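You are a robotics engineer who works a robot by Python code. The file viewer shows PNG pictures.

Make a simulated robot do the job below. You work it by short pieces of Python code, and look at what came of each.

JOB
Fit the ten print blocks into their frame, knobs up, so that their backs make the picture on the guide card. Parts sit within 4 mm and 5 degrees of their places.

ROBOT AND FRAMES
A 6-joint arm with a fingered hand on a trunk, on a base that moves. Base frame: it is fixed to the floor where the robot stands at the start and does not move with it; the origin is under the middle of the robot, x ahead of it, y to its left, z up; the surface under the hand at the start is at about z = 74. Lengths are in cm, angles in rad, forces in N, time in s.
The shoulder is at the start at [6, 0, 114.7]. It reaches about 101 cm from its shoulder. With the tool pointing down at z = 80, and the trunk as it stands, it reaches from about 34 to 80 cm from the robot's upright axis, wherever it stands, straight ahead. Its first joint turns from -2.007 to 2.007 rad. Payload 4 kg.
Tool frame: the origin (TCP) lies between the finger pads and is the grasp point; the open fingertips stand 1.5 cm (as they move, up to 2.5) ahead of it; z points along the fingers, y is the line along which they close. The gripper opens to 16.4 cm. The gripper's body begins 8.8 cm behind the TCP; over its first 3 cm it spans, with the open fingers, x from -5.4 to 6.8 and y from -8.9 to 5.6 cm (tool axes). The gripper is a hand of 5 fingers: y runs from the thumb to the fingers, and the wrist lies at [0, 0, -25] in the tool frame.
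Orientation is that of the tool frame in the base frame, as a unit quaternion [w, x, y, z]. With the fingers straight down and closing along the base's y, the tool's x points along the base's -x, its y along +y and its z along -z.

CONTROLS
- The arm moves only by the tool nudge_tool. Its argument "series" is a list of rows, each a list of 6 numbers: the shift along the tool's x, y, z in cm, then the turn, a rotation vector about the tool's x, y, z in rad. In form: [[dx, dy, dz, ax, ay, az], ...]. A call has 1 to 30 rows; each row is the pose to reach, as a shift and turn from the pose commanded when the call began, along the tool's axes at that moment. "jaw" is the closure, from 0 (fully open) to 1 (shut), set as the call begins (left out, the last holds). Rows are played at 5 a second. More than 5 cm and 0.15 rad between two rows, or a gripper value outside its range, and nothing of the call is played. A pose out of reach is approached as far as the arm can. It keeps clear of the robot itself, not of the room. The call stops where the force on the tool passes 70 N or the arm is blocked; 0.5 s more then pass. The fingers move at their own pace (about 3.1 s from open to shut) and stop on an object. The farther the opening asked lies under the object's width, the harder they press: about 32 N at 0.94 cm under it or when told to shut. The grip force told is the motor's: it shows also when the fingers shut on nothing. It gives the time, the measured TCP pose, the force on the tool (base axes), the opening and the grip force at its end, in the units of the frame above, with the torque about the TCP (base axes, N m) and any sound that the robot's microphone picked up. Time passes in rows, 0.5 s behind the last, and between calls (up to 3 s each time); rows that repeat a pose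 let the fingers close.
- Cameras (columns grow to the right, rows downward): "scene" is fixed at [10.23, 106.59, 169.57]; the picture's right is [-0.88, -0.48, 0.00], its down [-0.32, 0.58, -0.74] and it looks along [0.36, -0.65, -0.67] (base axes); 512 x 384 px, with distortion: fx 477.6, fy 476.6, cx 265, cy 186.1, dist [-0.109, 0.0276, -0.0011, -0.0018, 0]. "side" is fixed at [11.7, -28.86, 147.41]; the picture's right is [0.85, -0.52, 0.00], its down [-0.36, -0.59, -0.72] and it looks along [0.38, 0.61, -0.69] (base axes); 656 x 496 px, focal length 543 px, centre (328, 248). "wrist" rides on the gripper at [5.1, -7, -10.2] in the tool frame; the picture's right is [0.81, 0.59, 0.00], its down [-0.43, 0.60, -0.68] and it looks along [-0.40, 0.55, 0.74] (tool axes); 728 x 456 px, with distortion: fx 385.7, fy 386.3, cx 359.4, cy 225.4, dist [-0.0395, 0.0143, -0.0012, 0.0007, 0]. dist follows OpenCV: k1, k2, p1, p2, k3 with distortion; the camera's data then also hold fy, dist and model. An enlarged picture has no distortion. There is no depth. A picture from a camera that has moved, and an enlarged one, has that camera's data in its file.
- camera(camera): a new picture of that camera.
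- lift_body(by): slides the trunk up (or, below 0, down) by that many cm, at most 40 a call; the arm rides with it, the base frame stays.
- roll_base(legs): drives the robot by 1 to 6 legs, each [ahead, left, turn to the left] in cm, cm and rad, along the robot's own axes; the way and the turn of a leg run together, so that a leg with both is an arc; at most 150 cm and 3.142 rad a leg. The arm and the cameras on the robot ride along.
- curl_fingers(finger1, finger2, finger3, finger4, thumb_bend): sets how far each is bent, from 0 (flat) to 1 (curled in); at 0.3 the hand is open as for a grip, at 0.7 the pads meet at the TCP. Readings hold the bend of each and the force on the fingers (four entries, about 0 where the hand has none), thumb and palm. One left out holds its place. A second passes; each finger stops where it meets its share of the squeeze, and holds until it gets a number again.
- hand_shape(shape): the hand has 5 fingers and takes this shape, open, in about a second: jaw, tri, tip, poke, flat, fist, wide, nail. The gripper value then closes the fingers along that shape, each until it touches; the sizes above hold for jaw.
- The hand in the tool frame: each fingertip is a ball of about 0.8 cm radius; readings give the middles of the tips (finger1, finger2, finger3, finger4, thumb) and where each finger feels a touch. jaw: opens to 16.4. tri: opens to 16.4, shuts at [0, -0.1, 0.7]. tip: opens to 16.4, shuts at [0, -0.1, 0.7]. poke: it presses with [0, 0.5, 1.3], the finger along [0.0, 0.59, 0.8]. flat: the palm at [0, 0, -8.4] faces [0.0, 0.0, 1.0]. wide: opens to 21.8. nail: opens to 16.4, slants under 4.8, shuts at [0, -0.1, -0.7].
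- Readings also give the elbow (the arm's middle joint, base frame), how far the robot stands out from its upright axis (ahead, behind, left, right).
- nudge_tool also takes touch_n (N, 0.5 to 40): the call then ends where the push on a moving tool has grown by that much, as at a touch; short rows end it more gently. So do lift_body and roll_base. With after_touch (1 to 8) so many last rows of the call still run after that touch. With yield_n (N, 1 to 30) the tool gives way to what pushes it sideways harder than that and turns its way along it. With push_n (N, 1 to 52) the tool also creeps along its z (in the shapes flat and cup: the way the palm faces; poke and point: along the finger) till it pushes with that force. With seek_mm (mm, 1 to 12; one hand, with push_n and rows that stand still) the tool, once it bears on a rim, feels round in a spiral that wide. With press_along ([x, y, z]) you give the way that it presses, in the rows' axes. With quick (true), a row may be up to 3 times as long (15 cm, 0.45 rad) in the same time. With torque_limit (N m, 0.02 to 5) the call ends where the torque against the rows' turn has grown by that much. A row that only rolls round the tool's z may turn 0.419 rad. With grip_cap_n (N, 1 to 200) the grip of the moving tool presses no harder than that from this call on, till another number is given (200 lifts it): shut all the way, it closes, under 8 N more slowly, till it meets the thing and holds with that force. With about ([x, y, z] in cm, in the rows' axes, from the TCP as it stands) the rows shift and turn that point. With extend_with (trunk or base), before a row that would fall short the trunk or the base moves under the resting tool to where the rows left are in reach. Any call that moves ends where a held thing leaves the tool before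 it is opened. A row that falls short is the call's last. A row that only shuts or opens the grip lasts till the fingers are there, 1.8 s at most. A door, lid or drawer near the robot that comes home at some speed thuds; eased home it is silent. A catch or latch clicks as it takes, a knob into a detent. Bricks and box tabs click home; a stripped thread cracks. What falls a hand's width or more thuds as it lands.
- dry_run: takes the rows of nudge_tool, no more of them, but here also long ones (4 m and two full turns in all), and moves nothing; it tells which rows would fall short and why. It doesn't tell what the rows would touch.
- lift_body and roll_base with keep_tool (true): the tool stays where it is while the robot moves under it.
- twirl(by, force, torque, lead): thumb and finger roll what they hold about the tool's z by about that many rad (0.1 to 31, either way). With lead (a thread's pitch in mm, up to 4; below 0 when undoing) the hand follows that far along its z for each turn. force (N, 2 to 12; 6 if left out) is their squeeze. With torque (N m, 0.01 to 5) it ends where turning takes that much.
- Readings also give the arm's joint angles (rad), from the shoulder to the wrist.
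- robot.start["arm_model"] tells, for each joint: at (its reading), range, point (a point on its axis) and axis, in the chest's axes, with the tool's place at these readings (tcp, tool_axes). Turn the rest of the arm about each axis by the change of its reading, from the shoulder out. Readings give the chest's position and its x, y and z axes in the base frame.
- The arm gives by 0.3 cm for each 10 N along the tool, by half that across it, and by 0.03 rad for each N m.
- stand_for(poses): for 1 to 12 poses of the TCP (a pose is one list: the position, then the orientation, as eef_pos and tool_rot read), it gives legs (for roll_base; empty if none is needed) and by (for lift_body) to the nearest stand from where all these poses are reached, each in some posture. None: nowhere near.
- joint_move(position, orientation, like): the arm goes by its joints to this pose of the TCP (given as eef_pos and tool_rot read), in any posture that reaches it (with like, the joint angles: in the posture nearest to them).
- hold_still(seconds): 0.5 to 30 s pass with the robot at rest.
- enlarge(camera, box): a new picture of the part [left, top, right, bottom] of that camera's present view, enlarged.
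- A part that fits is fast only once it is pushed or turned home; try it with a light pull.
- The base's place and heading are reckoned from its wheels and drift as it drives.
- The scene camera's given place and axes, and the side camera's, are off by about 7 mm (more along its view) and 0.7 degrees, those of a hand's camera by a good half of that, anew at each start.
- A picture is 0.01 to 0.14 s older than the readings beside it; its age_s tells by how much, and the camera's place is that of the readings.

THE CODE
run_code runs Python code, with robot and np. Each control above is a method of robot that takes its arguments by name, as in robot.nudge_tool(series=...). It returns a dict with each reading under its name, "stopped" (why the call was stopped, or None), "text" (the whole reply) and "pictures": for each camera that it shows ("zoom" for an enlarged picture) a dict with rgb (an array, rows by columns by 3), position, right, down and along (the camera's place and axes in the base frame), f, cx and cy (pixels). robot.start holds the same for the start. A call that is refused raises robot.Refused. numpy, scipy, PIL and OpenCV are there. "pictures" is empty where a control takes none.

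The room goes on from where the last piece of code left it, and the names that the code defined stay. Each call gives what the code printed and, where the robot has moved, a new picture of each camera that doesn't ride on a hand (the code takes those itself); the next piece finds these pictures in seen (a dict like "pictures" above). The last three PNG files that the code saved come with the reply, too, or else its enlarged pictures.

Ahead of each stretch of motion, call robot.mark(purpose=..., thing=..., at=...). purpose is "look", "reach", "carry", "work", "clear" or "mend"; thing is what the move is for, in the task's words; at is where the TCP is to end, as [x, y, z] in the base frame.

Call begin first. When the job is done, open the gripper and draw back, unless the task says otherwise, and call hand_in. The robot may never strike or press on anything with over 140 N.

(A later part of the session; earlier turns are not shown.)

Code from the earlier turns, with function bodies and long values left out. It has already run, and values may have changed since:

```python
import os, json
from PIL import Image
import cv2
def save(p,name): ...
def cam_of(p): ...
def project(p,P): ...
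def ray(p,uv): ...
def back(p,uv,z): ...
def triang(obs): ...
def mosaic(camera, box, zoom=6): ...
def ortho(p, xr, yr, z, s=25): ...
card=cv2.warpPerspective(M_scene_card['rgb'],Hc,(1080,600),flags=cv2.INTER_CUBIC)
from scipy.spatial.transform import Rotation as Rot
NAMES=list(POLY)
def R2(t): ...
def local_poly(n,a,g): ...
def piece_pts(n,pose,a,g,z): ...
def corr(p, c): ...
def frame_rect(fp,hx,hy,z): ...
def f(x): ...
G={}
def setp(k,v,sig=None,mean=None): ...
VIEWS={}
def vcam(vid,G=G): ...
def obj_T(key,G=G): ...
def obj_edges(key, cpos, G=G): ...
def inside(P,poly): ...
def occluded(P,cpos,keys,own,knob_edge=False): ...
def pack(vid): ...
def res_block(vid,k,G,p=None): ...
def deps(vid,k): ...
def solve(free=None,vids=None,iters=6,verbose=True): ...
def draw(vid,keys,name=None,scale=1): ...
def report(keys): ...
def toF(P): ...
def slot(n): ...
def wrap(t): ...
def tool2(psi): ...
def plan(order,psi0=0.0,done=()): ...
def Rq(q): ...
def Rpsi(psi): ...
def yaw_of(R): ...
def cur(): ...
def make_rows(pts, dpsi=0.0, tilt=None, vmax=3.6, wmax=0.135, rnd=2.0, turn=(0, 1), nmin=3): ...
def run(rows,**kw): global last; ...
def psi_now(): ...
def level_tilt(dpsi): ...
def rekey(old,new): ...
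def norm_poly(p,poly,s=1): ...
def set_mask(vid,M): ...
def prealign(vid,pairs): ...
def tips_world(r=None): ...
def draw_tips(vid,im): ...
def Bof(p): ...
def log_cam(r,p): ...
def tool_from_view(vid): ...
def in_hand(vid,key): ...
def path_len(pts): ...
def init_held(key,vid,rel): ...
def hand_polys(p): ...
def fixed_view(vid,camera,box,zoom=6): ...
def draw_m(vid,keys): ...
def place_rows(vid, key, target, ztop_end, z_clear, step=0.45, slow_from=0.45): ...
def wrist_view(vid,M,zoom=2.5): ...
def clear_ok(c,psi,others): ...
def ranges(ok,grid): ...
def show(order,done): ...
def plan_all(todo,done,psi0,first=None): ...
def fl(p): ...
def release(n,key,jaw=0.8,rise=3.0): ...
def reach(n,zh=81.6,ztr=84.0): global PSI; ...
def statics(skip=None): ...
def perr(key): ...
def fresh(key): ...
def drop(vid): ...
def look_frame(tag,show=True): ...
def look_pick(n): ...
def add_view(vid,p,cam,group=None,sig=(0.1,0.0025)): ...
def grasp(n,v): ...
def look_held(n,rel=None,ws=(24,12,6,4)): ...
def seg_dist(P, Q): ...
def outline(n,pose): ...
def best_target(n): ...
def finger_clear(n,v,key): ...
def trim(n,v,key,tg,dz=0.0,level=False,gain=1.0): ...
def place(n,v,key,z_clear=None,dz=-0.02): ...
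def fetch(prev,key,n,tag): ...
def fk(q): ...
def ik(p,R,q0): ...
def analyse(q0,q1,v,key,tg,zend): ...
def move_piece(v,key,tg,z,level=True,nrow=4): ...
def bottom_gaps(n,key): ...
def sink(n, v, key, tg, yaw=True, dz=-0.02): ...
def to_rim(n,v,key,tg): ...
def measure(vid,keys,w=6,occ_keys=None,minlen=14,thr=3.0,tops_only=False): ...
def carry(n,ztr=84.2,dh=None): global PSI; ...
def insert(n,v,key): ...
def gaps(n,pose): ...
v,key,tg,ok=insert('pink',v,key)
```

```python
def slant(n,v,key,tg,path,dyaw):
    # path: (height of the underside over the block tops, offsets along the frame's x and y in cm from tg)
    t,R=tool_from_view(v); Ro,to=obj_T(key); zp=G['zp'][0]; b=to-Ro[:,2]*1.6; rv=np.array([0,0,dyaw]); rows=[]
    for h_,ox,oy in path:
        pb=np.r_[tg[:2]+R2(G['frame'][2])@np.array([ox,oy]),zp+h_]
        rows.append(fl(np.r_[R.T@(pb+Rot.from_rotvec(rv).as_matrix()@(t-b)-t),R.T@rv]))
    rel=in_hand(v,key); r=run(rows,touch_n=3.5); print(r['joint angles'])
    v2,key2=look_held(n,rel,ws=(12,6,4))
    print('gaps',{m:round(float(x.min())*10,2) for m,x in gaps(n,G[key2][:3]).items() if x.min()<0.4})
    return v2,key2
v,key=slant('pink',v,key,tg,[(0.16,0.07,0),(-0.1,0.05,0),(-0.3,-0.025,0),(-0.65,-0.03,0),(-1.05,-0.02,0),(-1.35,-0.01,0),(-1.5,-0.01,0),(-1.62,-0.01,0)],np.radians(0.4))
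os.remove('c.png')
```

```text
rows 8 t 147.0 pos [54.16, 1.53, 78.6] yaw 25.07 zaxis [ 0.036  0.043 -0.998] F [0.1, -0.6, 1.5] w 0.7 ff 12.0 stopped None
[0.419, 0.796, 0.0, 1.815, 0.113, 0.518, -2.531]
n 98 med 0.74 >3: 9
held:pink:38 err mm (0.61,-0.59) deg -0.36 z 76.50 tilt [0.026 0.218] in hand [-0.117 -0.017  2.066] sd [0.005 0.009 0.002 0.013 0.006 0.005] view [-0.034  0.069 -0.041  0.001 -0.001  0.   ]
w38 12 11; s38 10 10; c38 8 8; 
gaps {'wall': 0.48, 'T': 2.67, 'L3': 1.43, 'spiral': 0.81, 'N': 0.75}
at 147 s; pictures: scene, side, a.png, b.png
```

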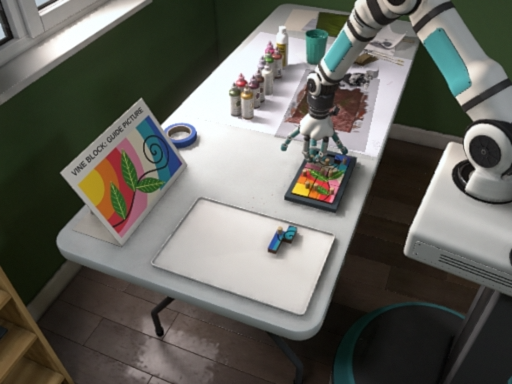

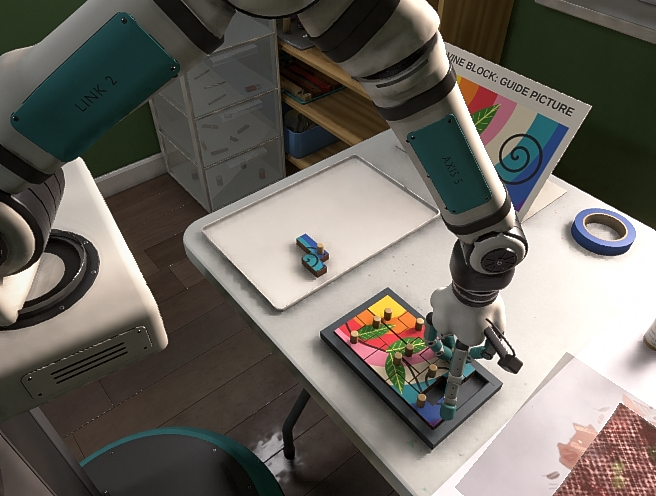

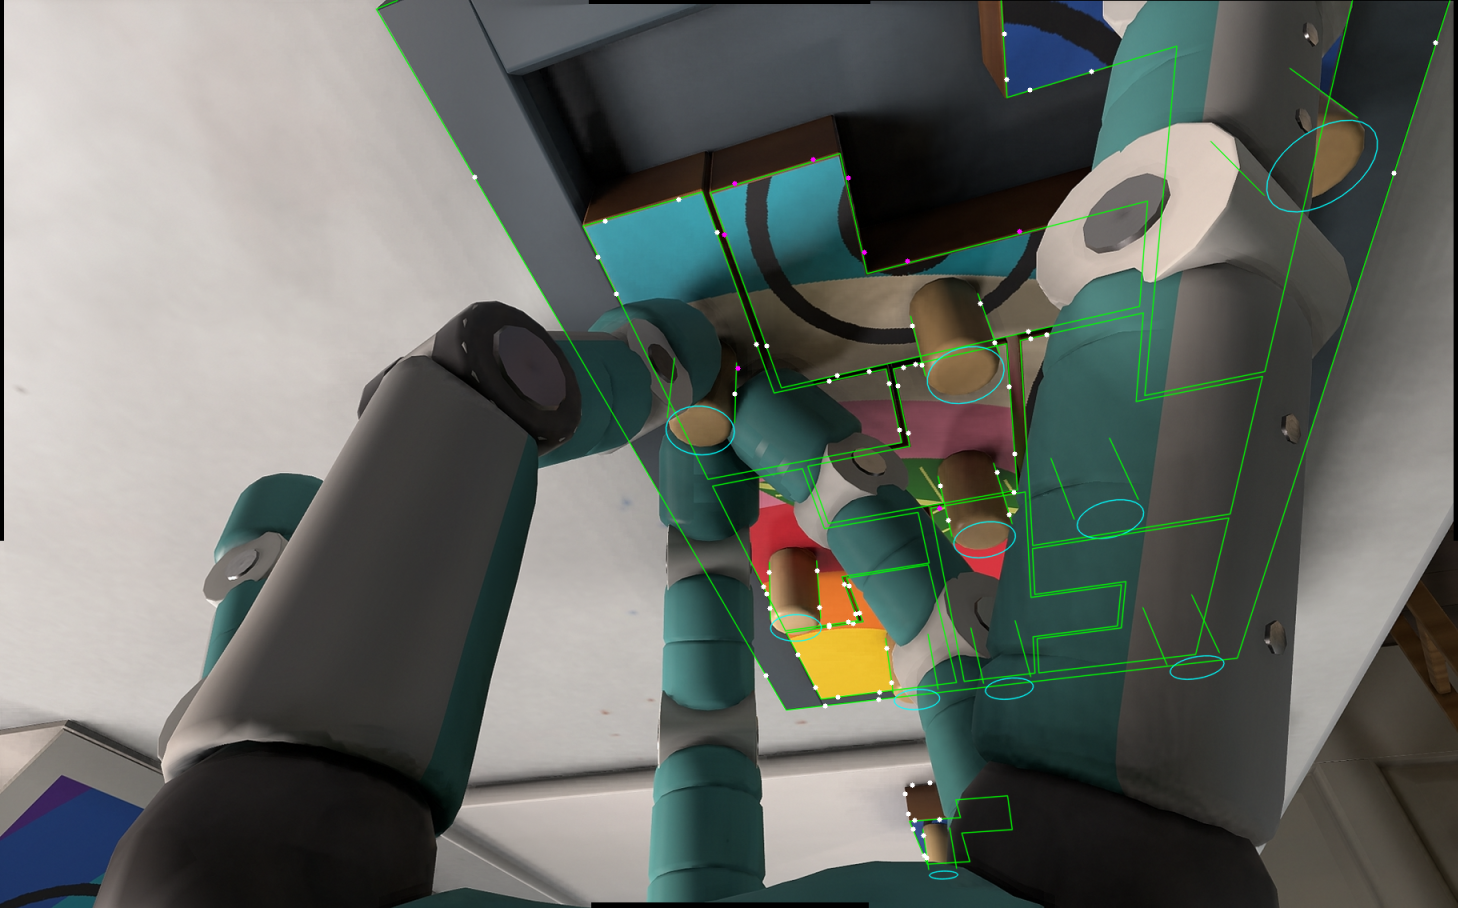

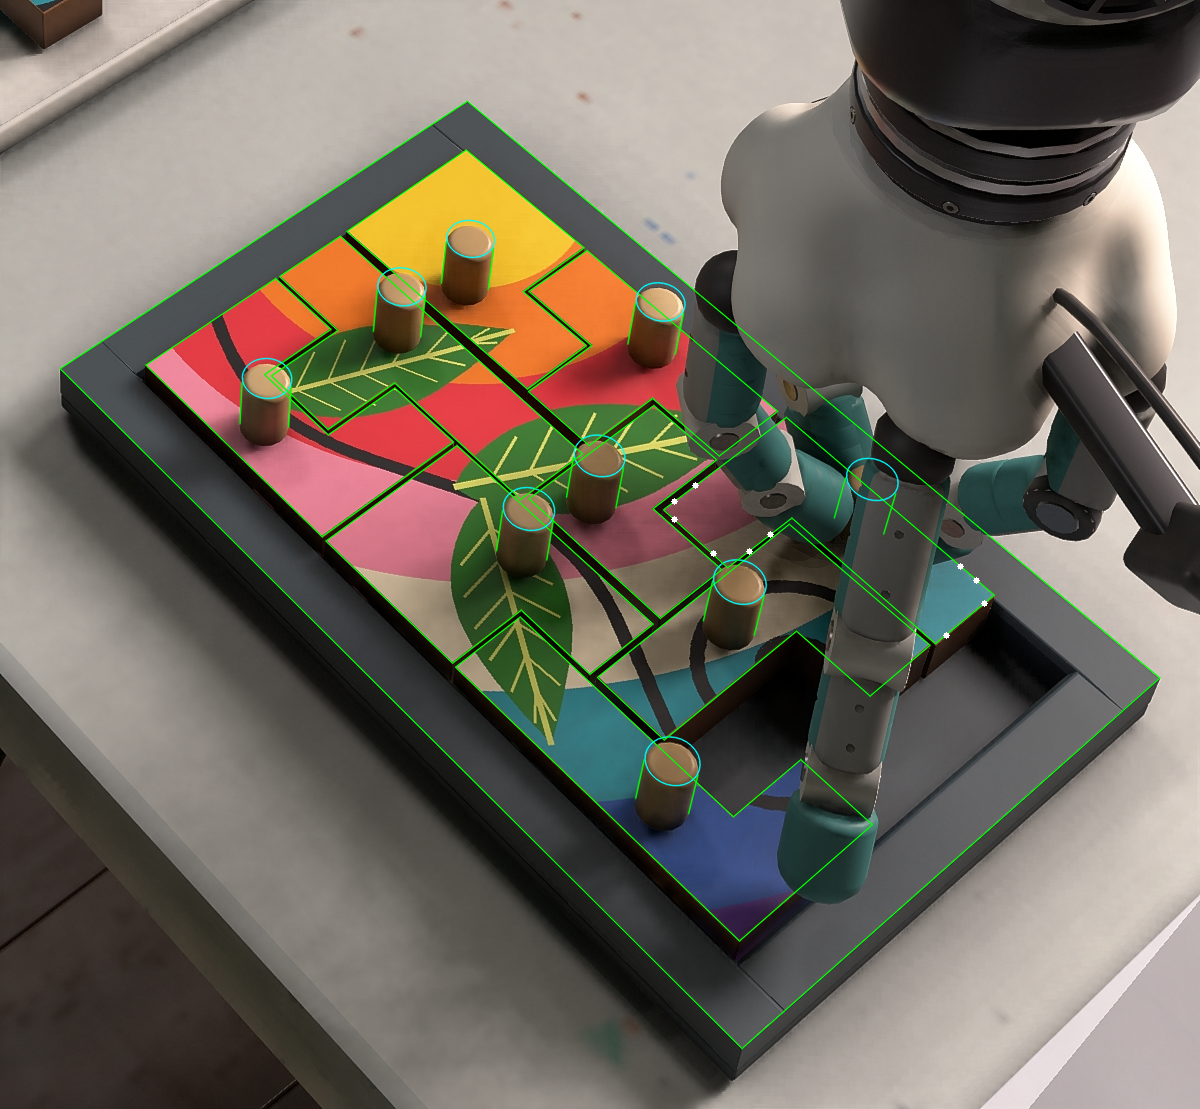

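```python
tg2=G[key][:3].copy(); tg2[:2]+=R2(G['frame'][2])@np.array([-0.02,0.09])
v,key=trim('pink',v,key,tg2,dz=0.015)
print({m:round(float(x.min())*10,2) for m,x in gaps('pink',G[key][:3]).items() if x.min()<0.4})
v,key,ok=fetch('pink',key,'N','9'); print(ok)
if key.startswith('held'): bottom_gaps('N',key); tg=best_target('N')
```

```text
trim by [-0.031  0.087  0.015] [0. 0. 0.]
rows 2 t 147.7 pos [54.11, 1.55, 78.62] yaw 25.07 zaxis [ 0.036  0.043 -0.998] F [-0.4, -0.1, -0.7] w 0.7 ff 12.2 stopped None
[0.419, 0.794, 0.0, 1.819, 0.113, 0.517, -2.531]
n 98 med 0.77 >3: 8
held:pink:39 err mm (0.26,-0.35) deg -0.34 z 76.51 tilt [ 0.25 -0.23] in hand [-0.124 -0.017  2.062] sd [0.005 0.009 0.002 0.012 0.006 0.005] view [ 0.032  0.008 -0.02   0.001 -0.    -0.001]
w39 12 12; s39 10 10; c39 8 8; 
{'wall': 0.84, 'T': 2.44, 'L3': 1.07, 'spiral': 0.94, 'N': 0.98}
rows 5 t 150.1 pos [54.21, 1.4, 81.57] yaw 25.07 zaxis [ 0.036  0.043 -0.998] F [0.5, 0.5, 0.6] w 3.32 ff 0.1 stopped None
rows 11 t 153.0 pos [49.21, 32.92, 81.67] yaw 22.84 zaxis [ 0.002 -0.002 -1.   ] F [0.3, 0.1, -0.9] w 3.31 ff 0.0 stopped None
n 292 med 0.4 >3: 0
frame shift [-0.002 -0.001 -0.   ] zp [76.485]
put:yellow err mm (0.55,0.25) deg 0.59
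put:L5 err mm (-0.52,0.14) deg 0.32
put:P err mm (-0.69,0.13) deg 0.29
put:L3 err mm (0.61,0.24) deg 0.16
put:U err mm (-0.78,0.13) deg -0.00
put:Y err mm (-1.02,0.01) deg -0.13
put:T err mm (0.59,0.77) deg 0.04
put:spiral err mm (0.36,-0.13) deg 0.26
put:pink err mm (0.11,-0.62) deg -0.26
n 60 med 0.68 >3: 4
tray:N moved [ 0.005  0.011 -0.001] obs 60 good 56 view [ 0.099  0.018 -0.051 -0.005  0.002  0.001] tool [49.278 32.891 81.572]
pick check True
rows 4 t 154.2 pos [49.01, 32.28, 78.17] yaw 22.84 zaxis [ 0.002  0.    -1.   ] F [-0.4, -0.1, 0.0] w 3.31 ff 0.0 stopped None
rows 1 t 156.1 pos [49.0, 32.3, 78.16] yaw 22.84 zaxis [ 0.002  0.    -1.   ] F [0.3, -0.2, 0.1] w 1.03 ff 12.1 stopped None
[[10.28, -3.39, -0.33], [0.63, 0.82, 0.59], [-0.73, 1.05, 0.58], [-10.35, -3.31, -0.37], [0.04, -1.2, 0.63]] [0.1, 6.1, 6.4, 0.1, 10.0, 0.1]
grip True
rows 15 t 160.2 pos [50.53, -3.92, 82.53] yaw -67.16 zaxis [ 0.001 -0.006 -1.   ] F [0.1, -0.7, -0.3] w 1.07 ff 12.0 stopped None
[[8.87, -2.9, 0.53], [0.63, 0.82, 0.59], [-0.73, 1.05, 0.58], [-8.92, -2.92, 0.49], [0.04, -1.2, 0.63]] [0.0, 6.1, 7.0, 0.0, 9.7, 0.0] [0.515, 0.696, 0.0, 1.866, -0.002, 0.576, -0.918]
n 124 med 0.57 >3: 5
held:N:41 err mm (2.04,-3.58) deg -2.11 z 80.45 tilt [-0.821  0.827] in hand [-0.172 -0.08   1.949] sd [0.007 0.004 0.001 0.011 0.003 0.002] view [-0.14  -0.058  0.039 -0.001  0.001  0.002]
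w41 22 20; s41 22 22; c41 18 18; 
tips to nearest knob [ 3.53   3.807  5.131 12.572  4.501] tip bottoms over block tops [0.613 0.584 0.59  0.541 0.495]
True
gaps mm {'wall': -4.64, 'spiral': -1.49, 'L5': -2.15} lowest corner over block tops 2.26
target shift [-0.104 -0.152 -0.243] gaps {'wall': 0.93, 'pink': 1.12, 'spiral': 1.1, 'L5': 0.99}
at 160 s; pictures: scene, side, a.png, b.png, c.png
```

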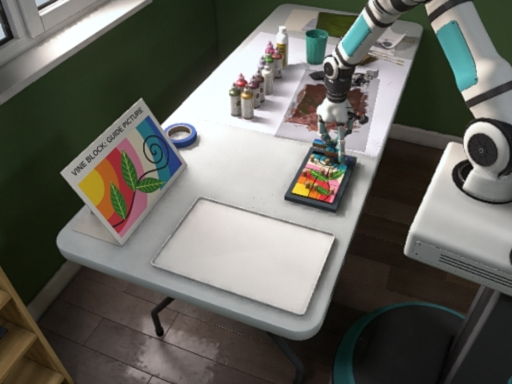

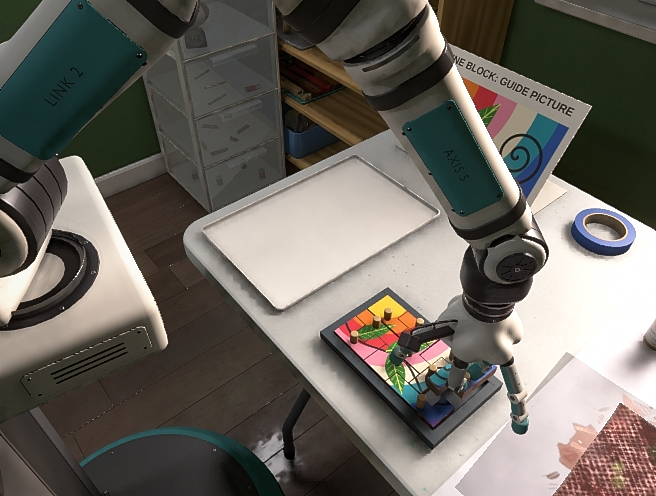

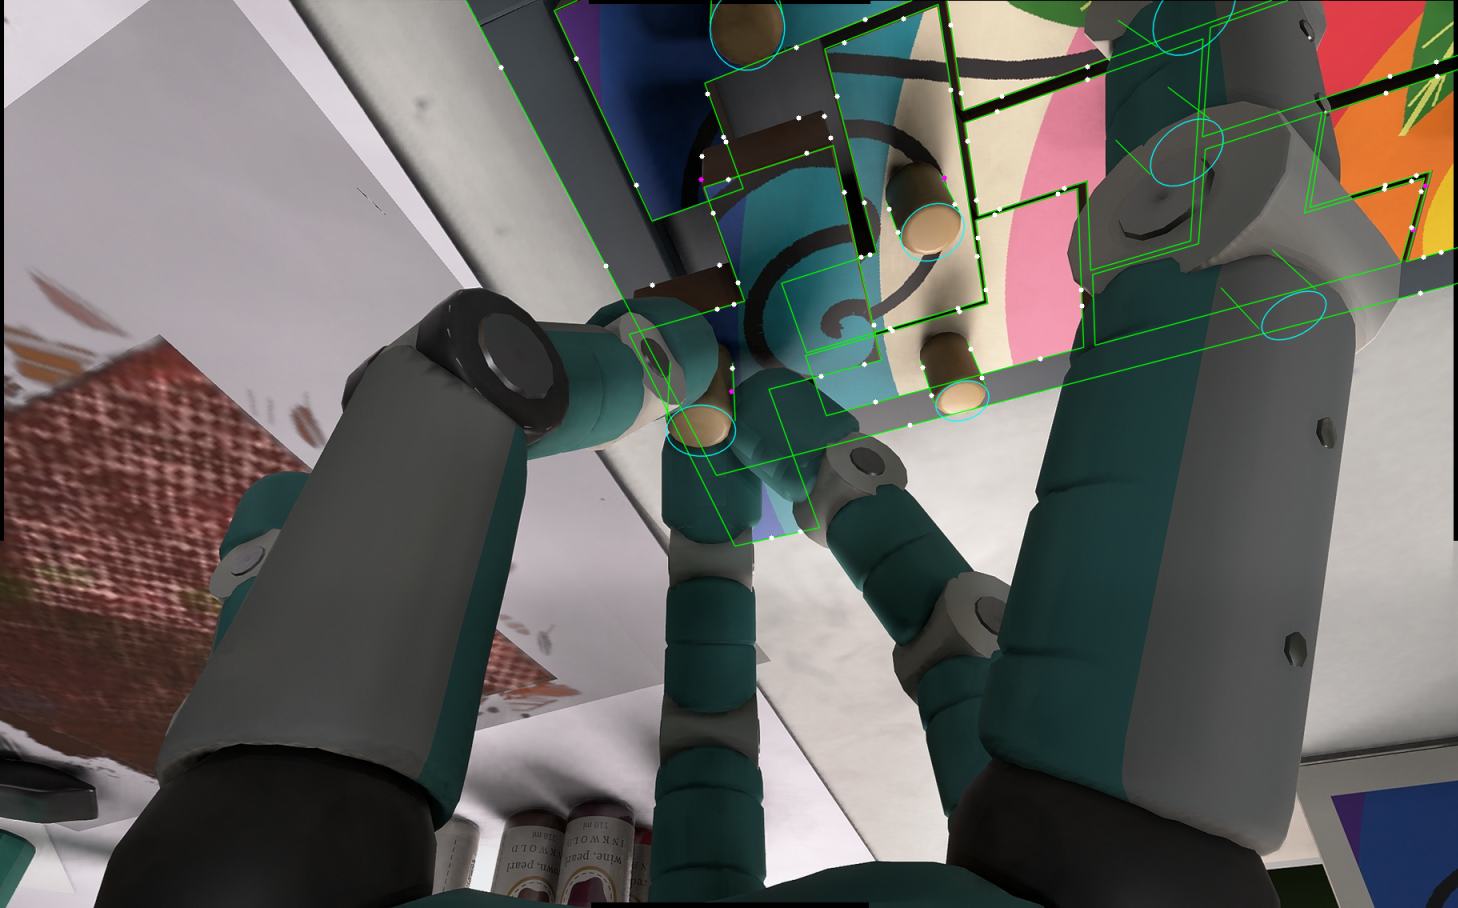

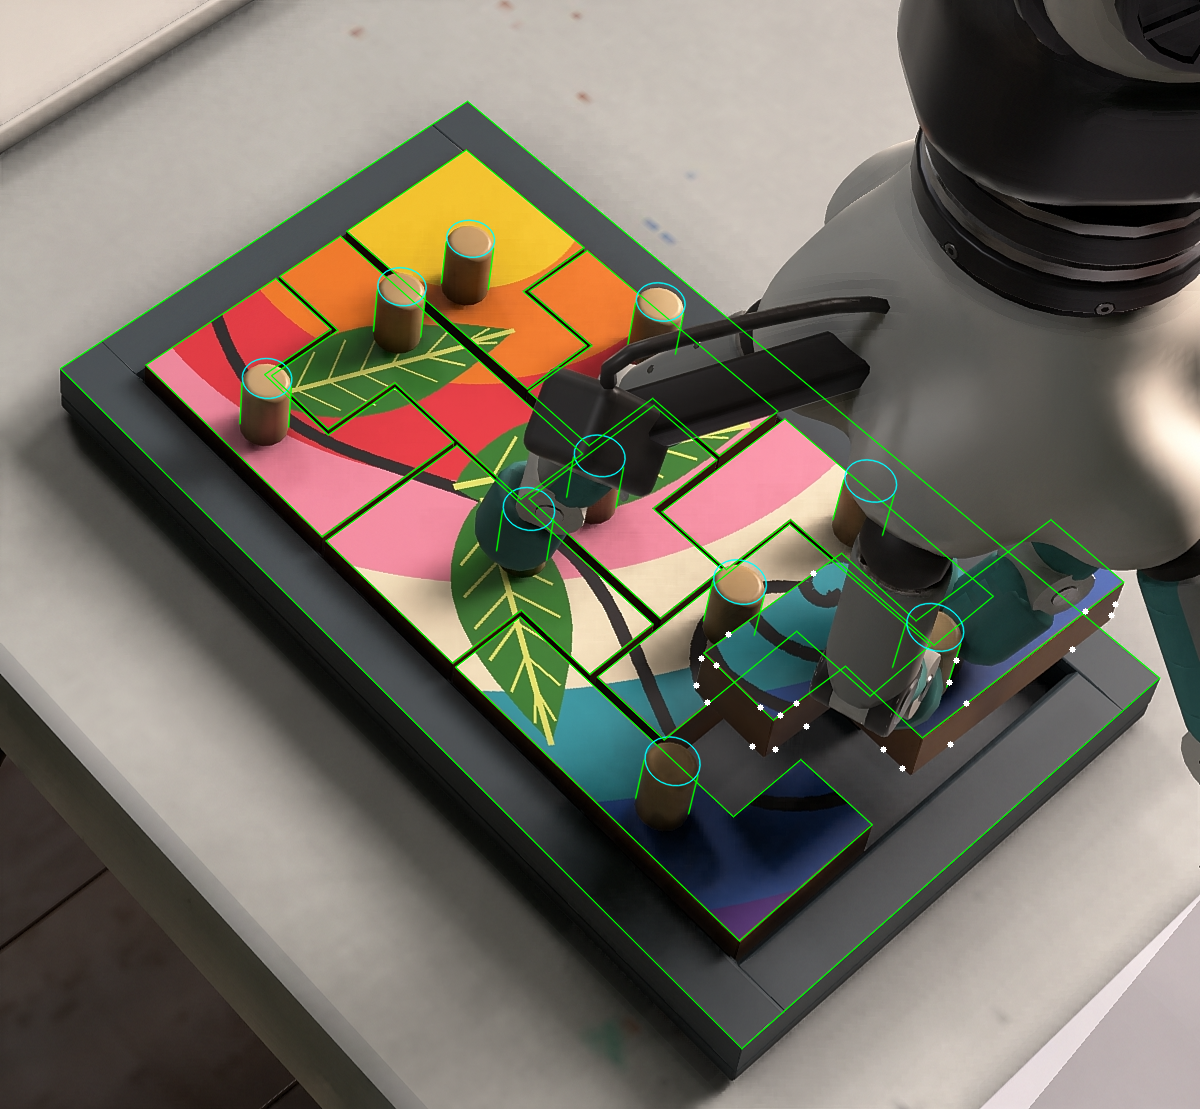

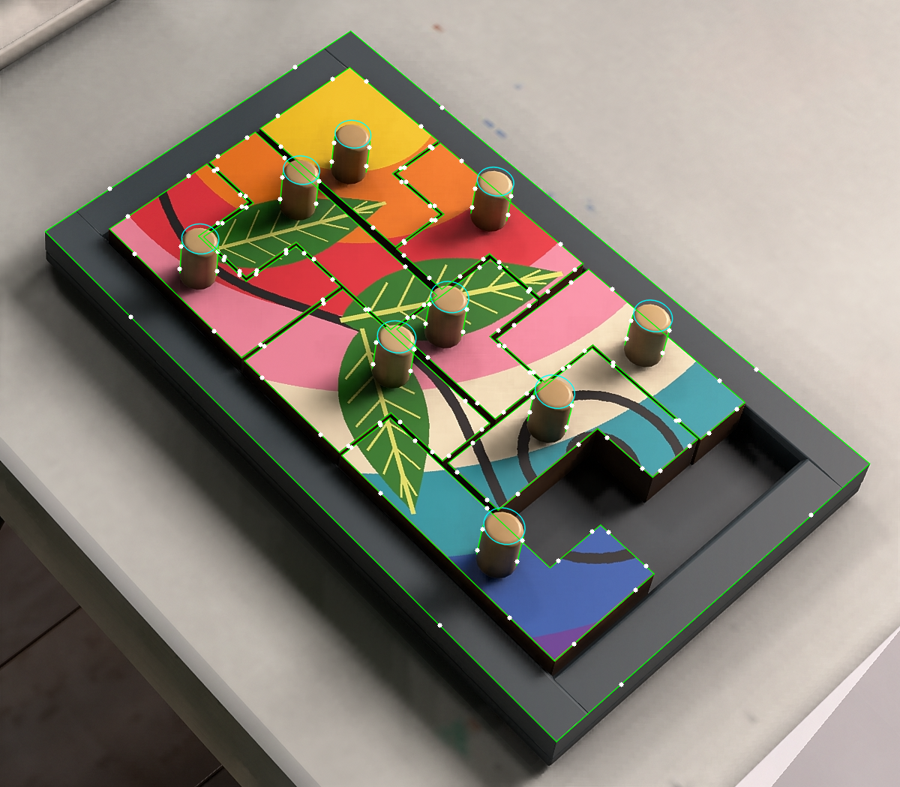

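```python
v,key=to_rim('N',v,key,tg); mg=bottom_gaps('N',key)
Ro,to=obj_T(key); print('bottom off mm',((to-1.6*Ro[:,2])[:2]-tg[:2])@R2(G['frame'][2])*10,'yaw off',np.degrees(wrap(G[key][2]-tg[2])))
os.remove('c.png')
```

```text
rows 5 t 161.5 pos [49.97, -3.53, 80.14] yaw -65.25 zaxis [-0.001 -0.002 -1.   ] F [-0.7, -0.4, 0.1] w 1.07 ff 11.8 stopped None
[0.513, 0.738, 0.0, 1.869, -0.003, 0.532, -0.946]
n 134 med 0.83 >3: 12
held:N:42 err mm (-1.14,0.36) deg -0.09 z 78.25 tilt [-0.55  1.01] in hand [-0.185 -0.072  1.983] sd [0.006 0.004 0.001 0.012 0.004 0.002] view [-0.152 -0.086 -0.009  0.     0.002  0.002]
w42 22 18; s42 20 20; c42 18 16; 
gaps mm {'wall': 1.46, 'pink': 0.47, 'spiral': 0.7, 'L5': 0.27} lowest corner over block tops 0.04
bottom off mm [-1.32   0.383] yaw off 0.14971122765819395
at 162 s; pictures: scene, side, a.png, b.png
```

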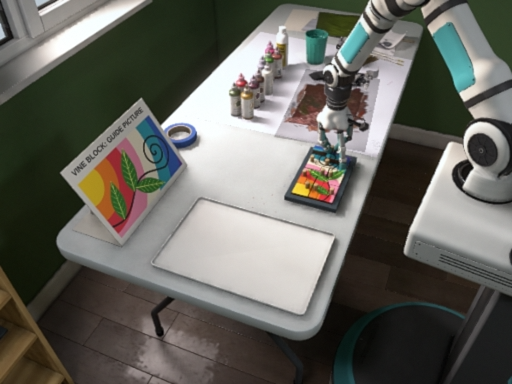

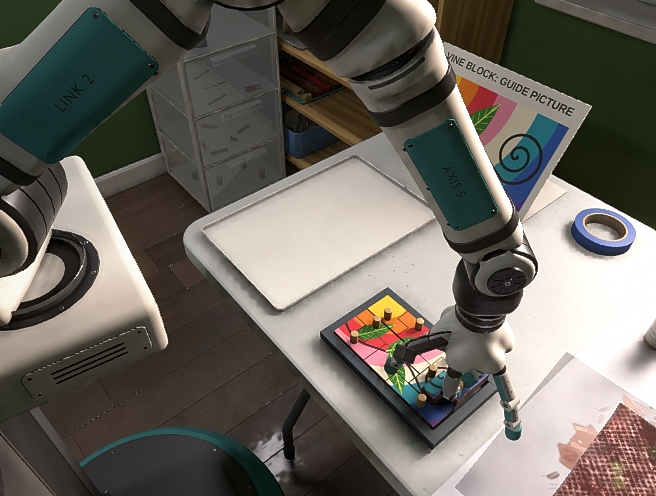

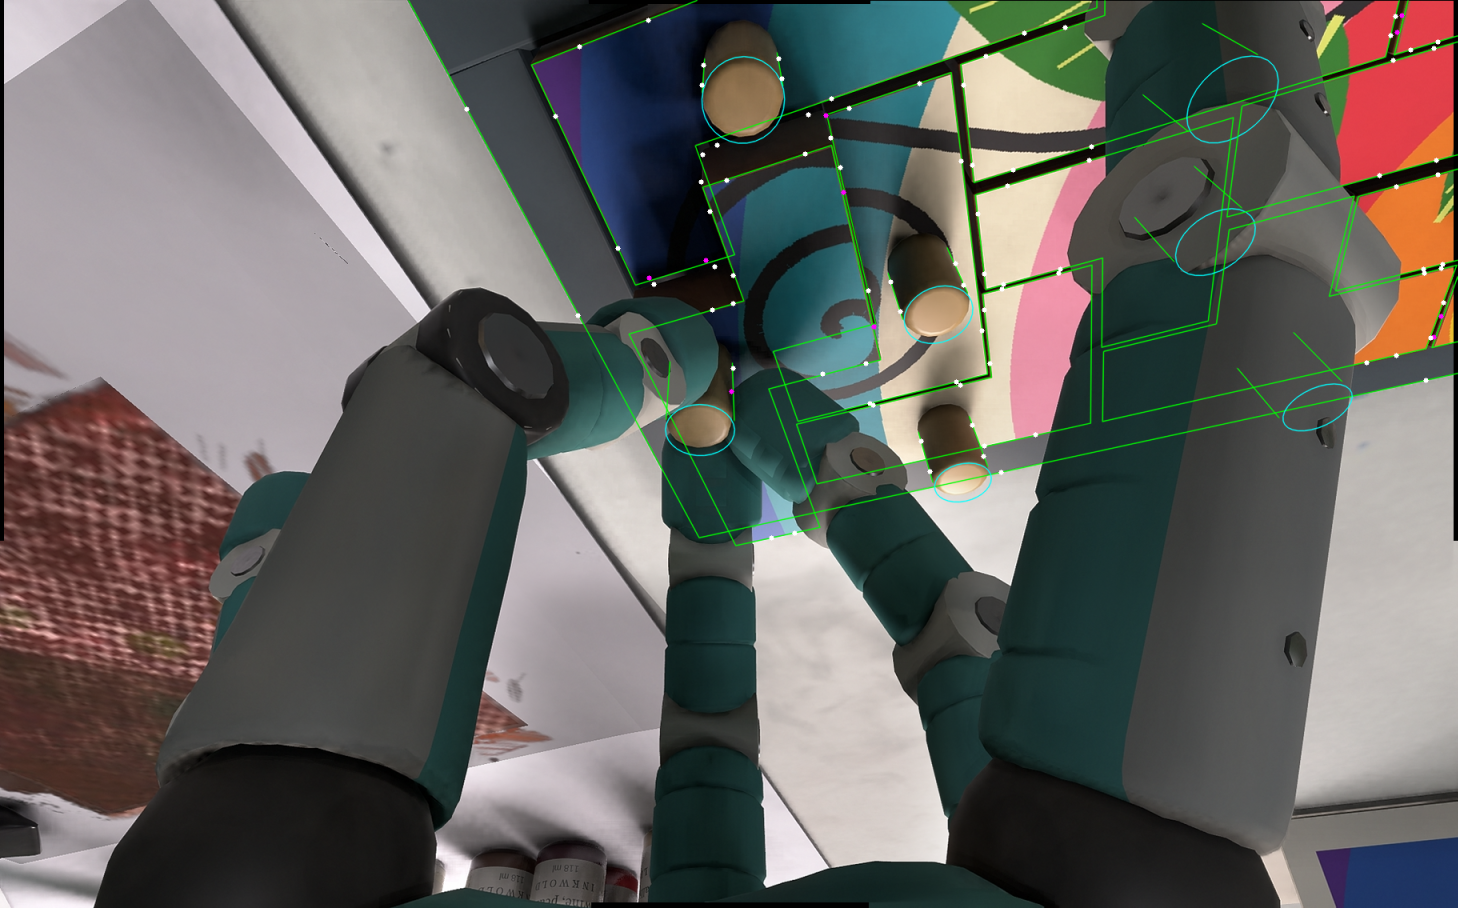

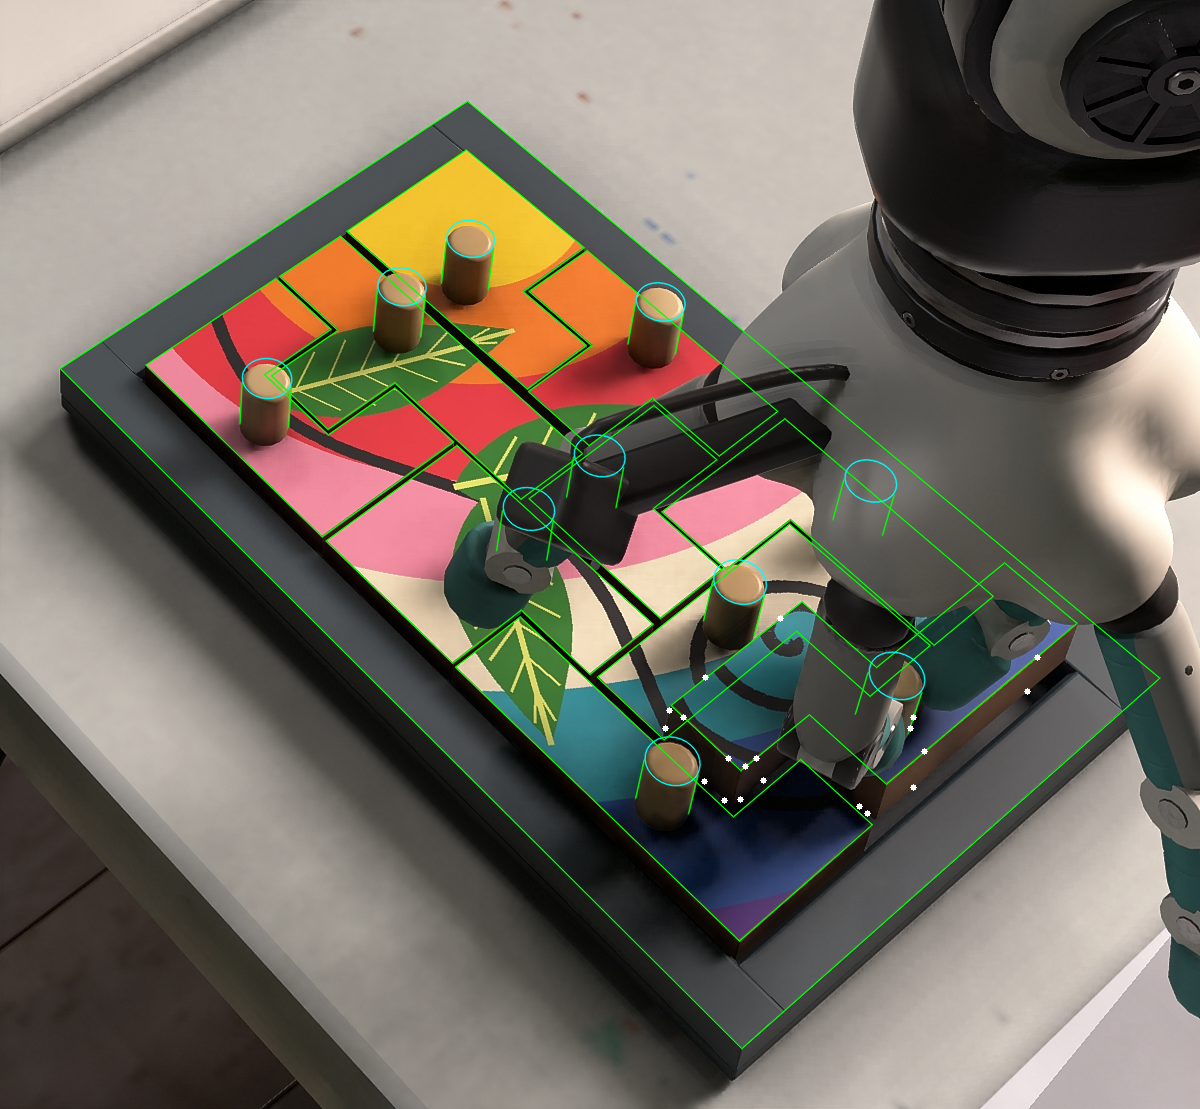

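```python
v,key=slant('N',v,key,tg,[(0.15,-0.045,0.02),(-0.15,-0.04,0.02),(-0.5,-0.04,0.025),(-0.9,-0.035,0.025),(-1.3,-0.03,0.02),(-1.48,-0.03,0.02),(-1.62,-0.03,0.02)],0.0)
os.remove('c.png')
```

```text
rows 7 t 163.2 pos [50.09, -3.36, 78.47] yaw -65.25 zaxis [-0.001 -0.002 -1.   ] F [-0.3, -0.2, -0.1] w 1.07 ff 11.7 stopped None
[0.51, 0.778, 0.0, 1.855, -0.003, 0.506, -0.942]
n 106 med 0.97 >3: 26
held:N:43 err mm (0.20,0.85) deg -0.36 z 76.51 tilt [0.294 0.256] in hand [-0.17  -0.098  1.946] sd [0.008 0.004 0.002 0.013 0.005 0.002] view [-0.006 -0.147 -0.078 -0.002 -0.     0.001]
w43 14 14; s43 10 10; c43 12 12; 
gaps {'wall': 1.04, 'pink': 0.21, 'spiral': 0.04, 'L5': 1.86}
at 163 s; pictures: scene, side, a.png, b.png
```

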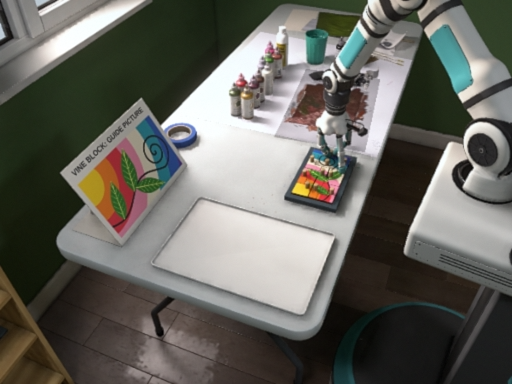

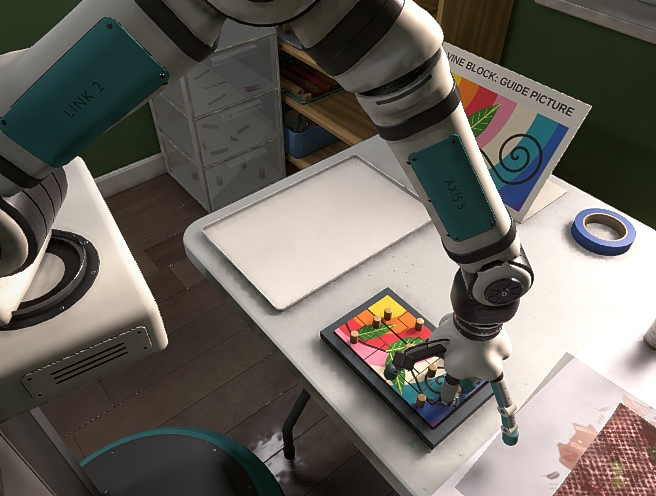

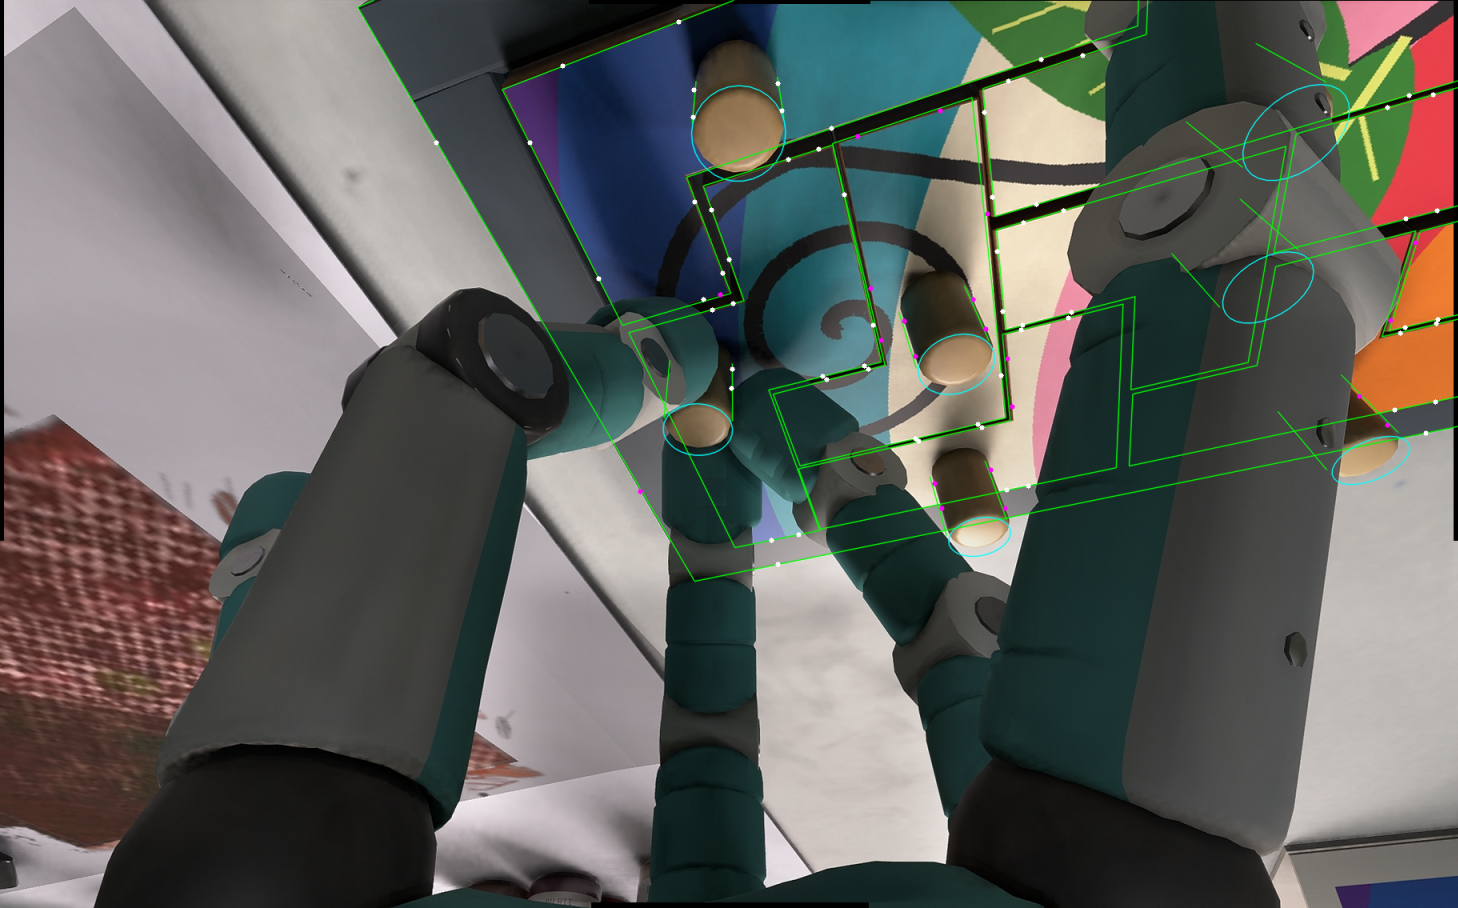

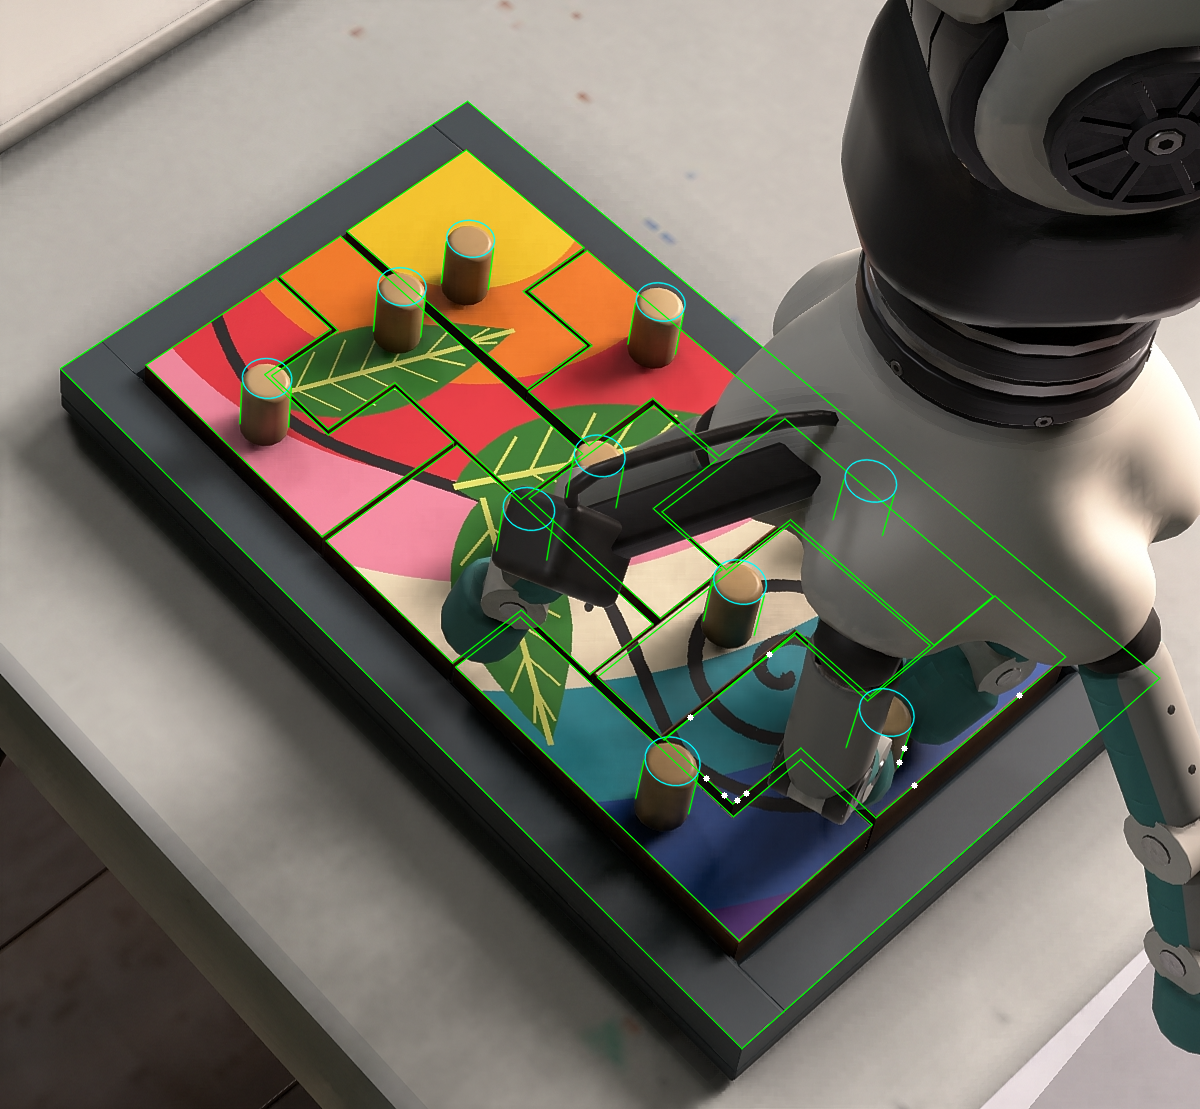

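```python
release('N',key,rise=3.5)
p0=cur()[0]; end=[p0[0]+2,p0[1]-3,103.0]
robot.mark(purpose='clear',thing='print blocks in their frame',at=fl(end))
r=run(make_rows([[p0[0],p0[1],p0[2]+6],end],0,vmax=3.0),jaw=0.0)
f_start=G['frame'].copy()
im=look_frame('10'); Image.fromarray(im).save('a.png')
# height and tilt of each block, fitted freely
for n in NAMES:
    k='held:%s:end'%n; q=G['put:'+n]; setp(k,[q[0],q[1],q[2],G['zp'][0],0,0],[1,1,.2,.5,.05,.05])
    for vid in ('sf10','cf10'):
        VIEWS[vid]['obs']+=[dict(o,key=k) for o in VIEWS[vid]['obs'] if o['key']=='put:'+n]; pack(vid)
    solve(free=[k],vids=['sf10','cf10'],verbose=False); print(n,'top z %.2f'%G[k][3],'tilt deg',np.degrees(G[k][4:]))
p=vcam('sf10'); U_,V_=np.meshgrid(np.linspace(10.8,-10.8,1080),np.linspace(6,-6,600))
XY=np.stack([V_,U_],-1)@R2(G['frame'][2]).T+G['frame'][:2]
uv=project(p,np.concatenate([XY,np.full(XY.shape[:2]+(1,),G['zp'][0])],-1)).astype(np.float32)
top=cv2.remap(p['rgb'],uv[...,0],uv[...,1],cv2.INTER_CUBIC)
Image.fromarray(np.vstack([top,np.clip(card*1.6,0,255).astype(np.uint8)])).save('b.png')
print(r['text'])
```

```text
rows 5 t 165.7 pos [49.96, -3.28, 82.06] yaw -65.25 zaxis [-0.001 -0.002 -1.   ] F [0.1, 0.0, -0.8] w 3.27 ff 0.0 stopped None
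rows 11 t 168.4 pos [52.16, -6.41, 102.94] yaw -65.25 zaxis [-0.001 -0.002 -1.   ] F [0.0, 0.1, 0.3] w 16.42 ff 0.1 stopped None
n 360 med 0.43 >3: 0
frame shift [0. 0. 0.] zp [76.48]
put:yellow err mm (0.58,0.27) deg 0.61
put:L5 err mm (-0.71,0.22) deg 0.11
put:P err mm (-0.68,0.15) deg 0.29
put:L3 err mm (0.62,0.24) deg 0.18
put:U err mm (-0.76,0.16) deg -0.00
put:Y err mm (-0.99,0.03) deg -0.16
put:T err mm (0.65,0.77) deg 0.03
put:spiral err mm (0.40,0.53) deg -0.45
put:pink err mm (0.09,0.22) deg -0.35
put:N err mm (-0.01,0.85) deg -0.14
yellow top z 76.47 tilt deg [ 0.056 -0.067]
T top z 76.50 tilt deg [ 0.328 -0.201]
Y top z 76.47 tilt deg [ 0.164 -0.314]
U top z 76.47 tilt deg [ 0.053 -0.162]
P top z 76.48 tilt deg [ 0.316 -0.172]
L3 top z 76.48 tilt deg [ 0.134 -0.114]
pink top z 76.47 tilt deg [0.396 0.117]
spiral top z 76.48 tilt deg [ 0.534 -0.1  ]
N top z 76.48 tilt deg [ 0.639 -0.255]
L5 top z 76.47 tilt deg [ 0.372 -0.363]
t: 168.4
eef_pos: [52.16, -6.41, 102.94]
tool_rot: [0.0, 0.539, 0.842, -0.001]
force: [0.0, 0.1, 0.3]
ft_torque: [0.01, -0.04, 0.0]
grip_width: 16.42
finger_force: 0.1
shape: tri
bend: [0.0, 0.3, 0.3, 0.0, 0.3]
finger forces: [0.0, 0.1, 0.1, 0.0, 0.0, 0.0]
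fingertips: [[11.18, -3.69, -1.09], [5.26, 7.29, 0.69], [-5.31, 7.3, 0.65], [-11.3, -3.69, -1.1], [0.05, -9.0, 0.72]]
joint angles: [0.543, 0.398, 0.0, 1.719, -0.002, 1.025, -0.977]
elbow: [20.6, 12.83, 145.63]
joints allow a turn about the tool's z of: [3.84, -1.92]
trunk travel left (down, up): [-67.5, 31.5]
robot x, y, heading: [0.43, 22.13, -0.002]
stands out: [62.2, 30.8, 30.8, 40.9]
chest position: [0.08, 21.61, 114.76]
chest axes: [[1.0, -0.0049, -0.0012], [0.0049, 1.0, 0.0001], [0.0012, -0.0001, 1.0]]
at 168 s; pictures: scene, side, a.png, b.png
```

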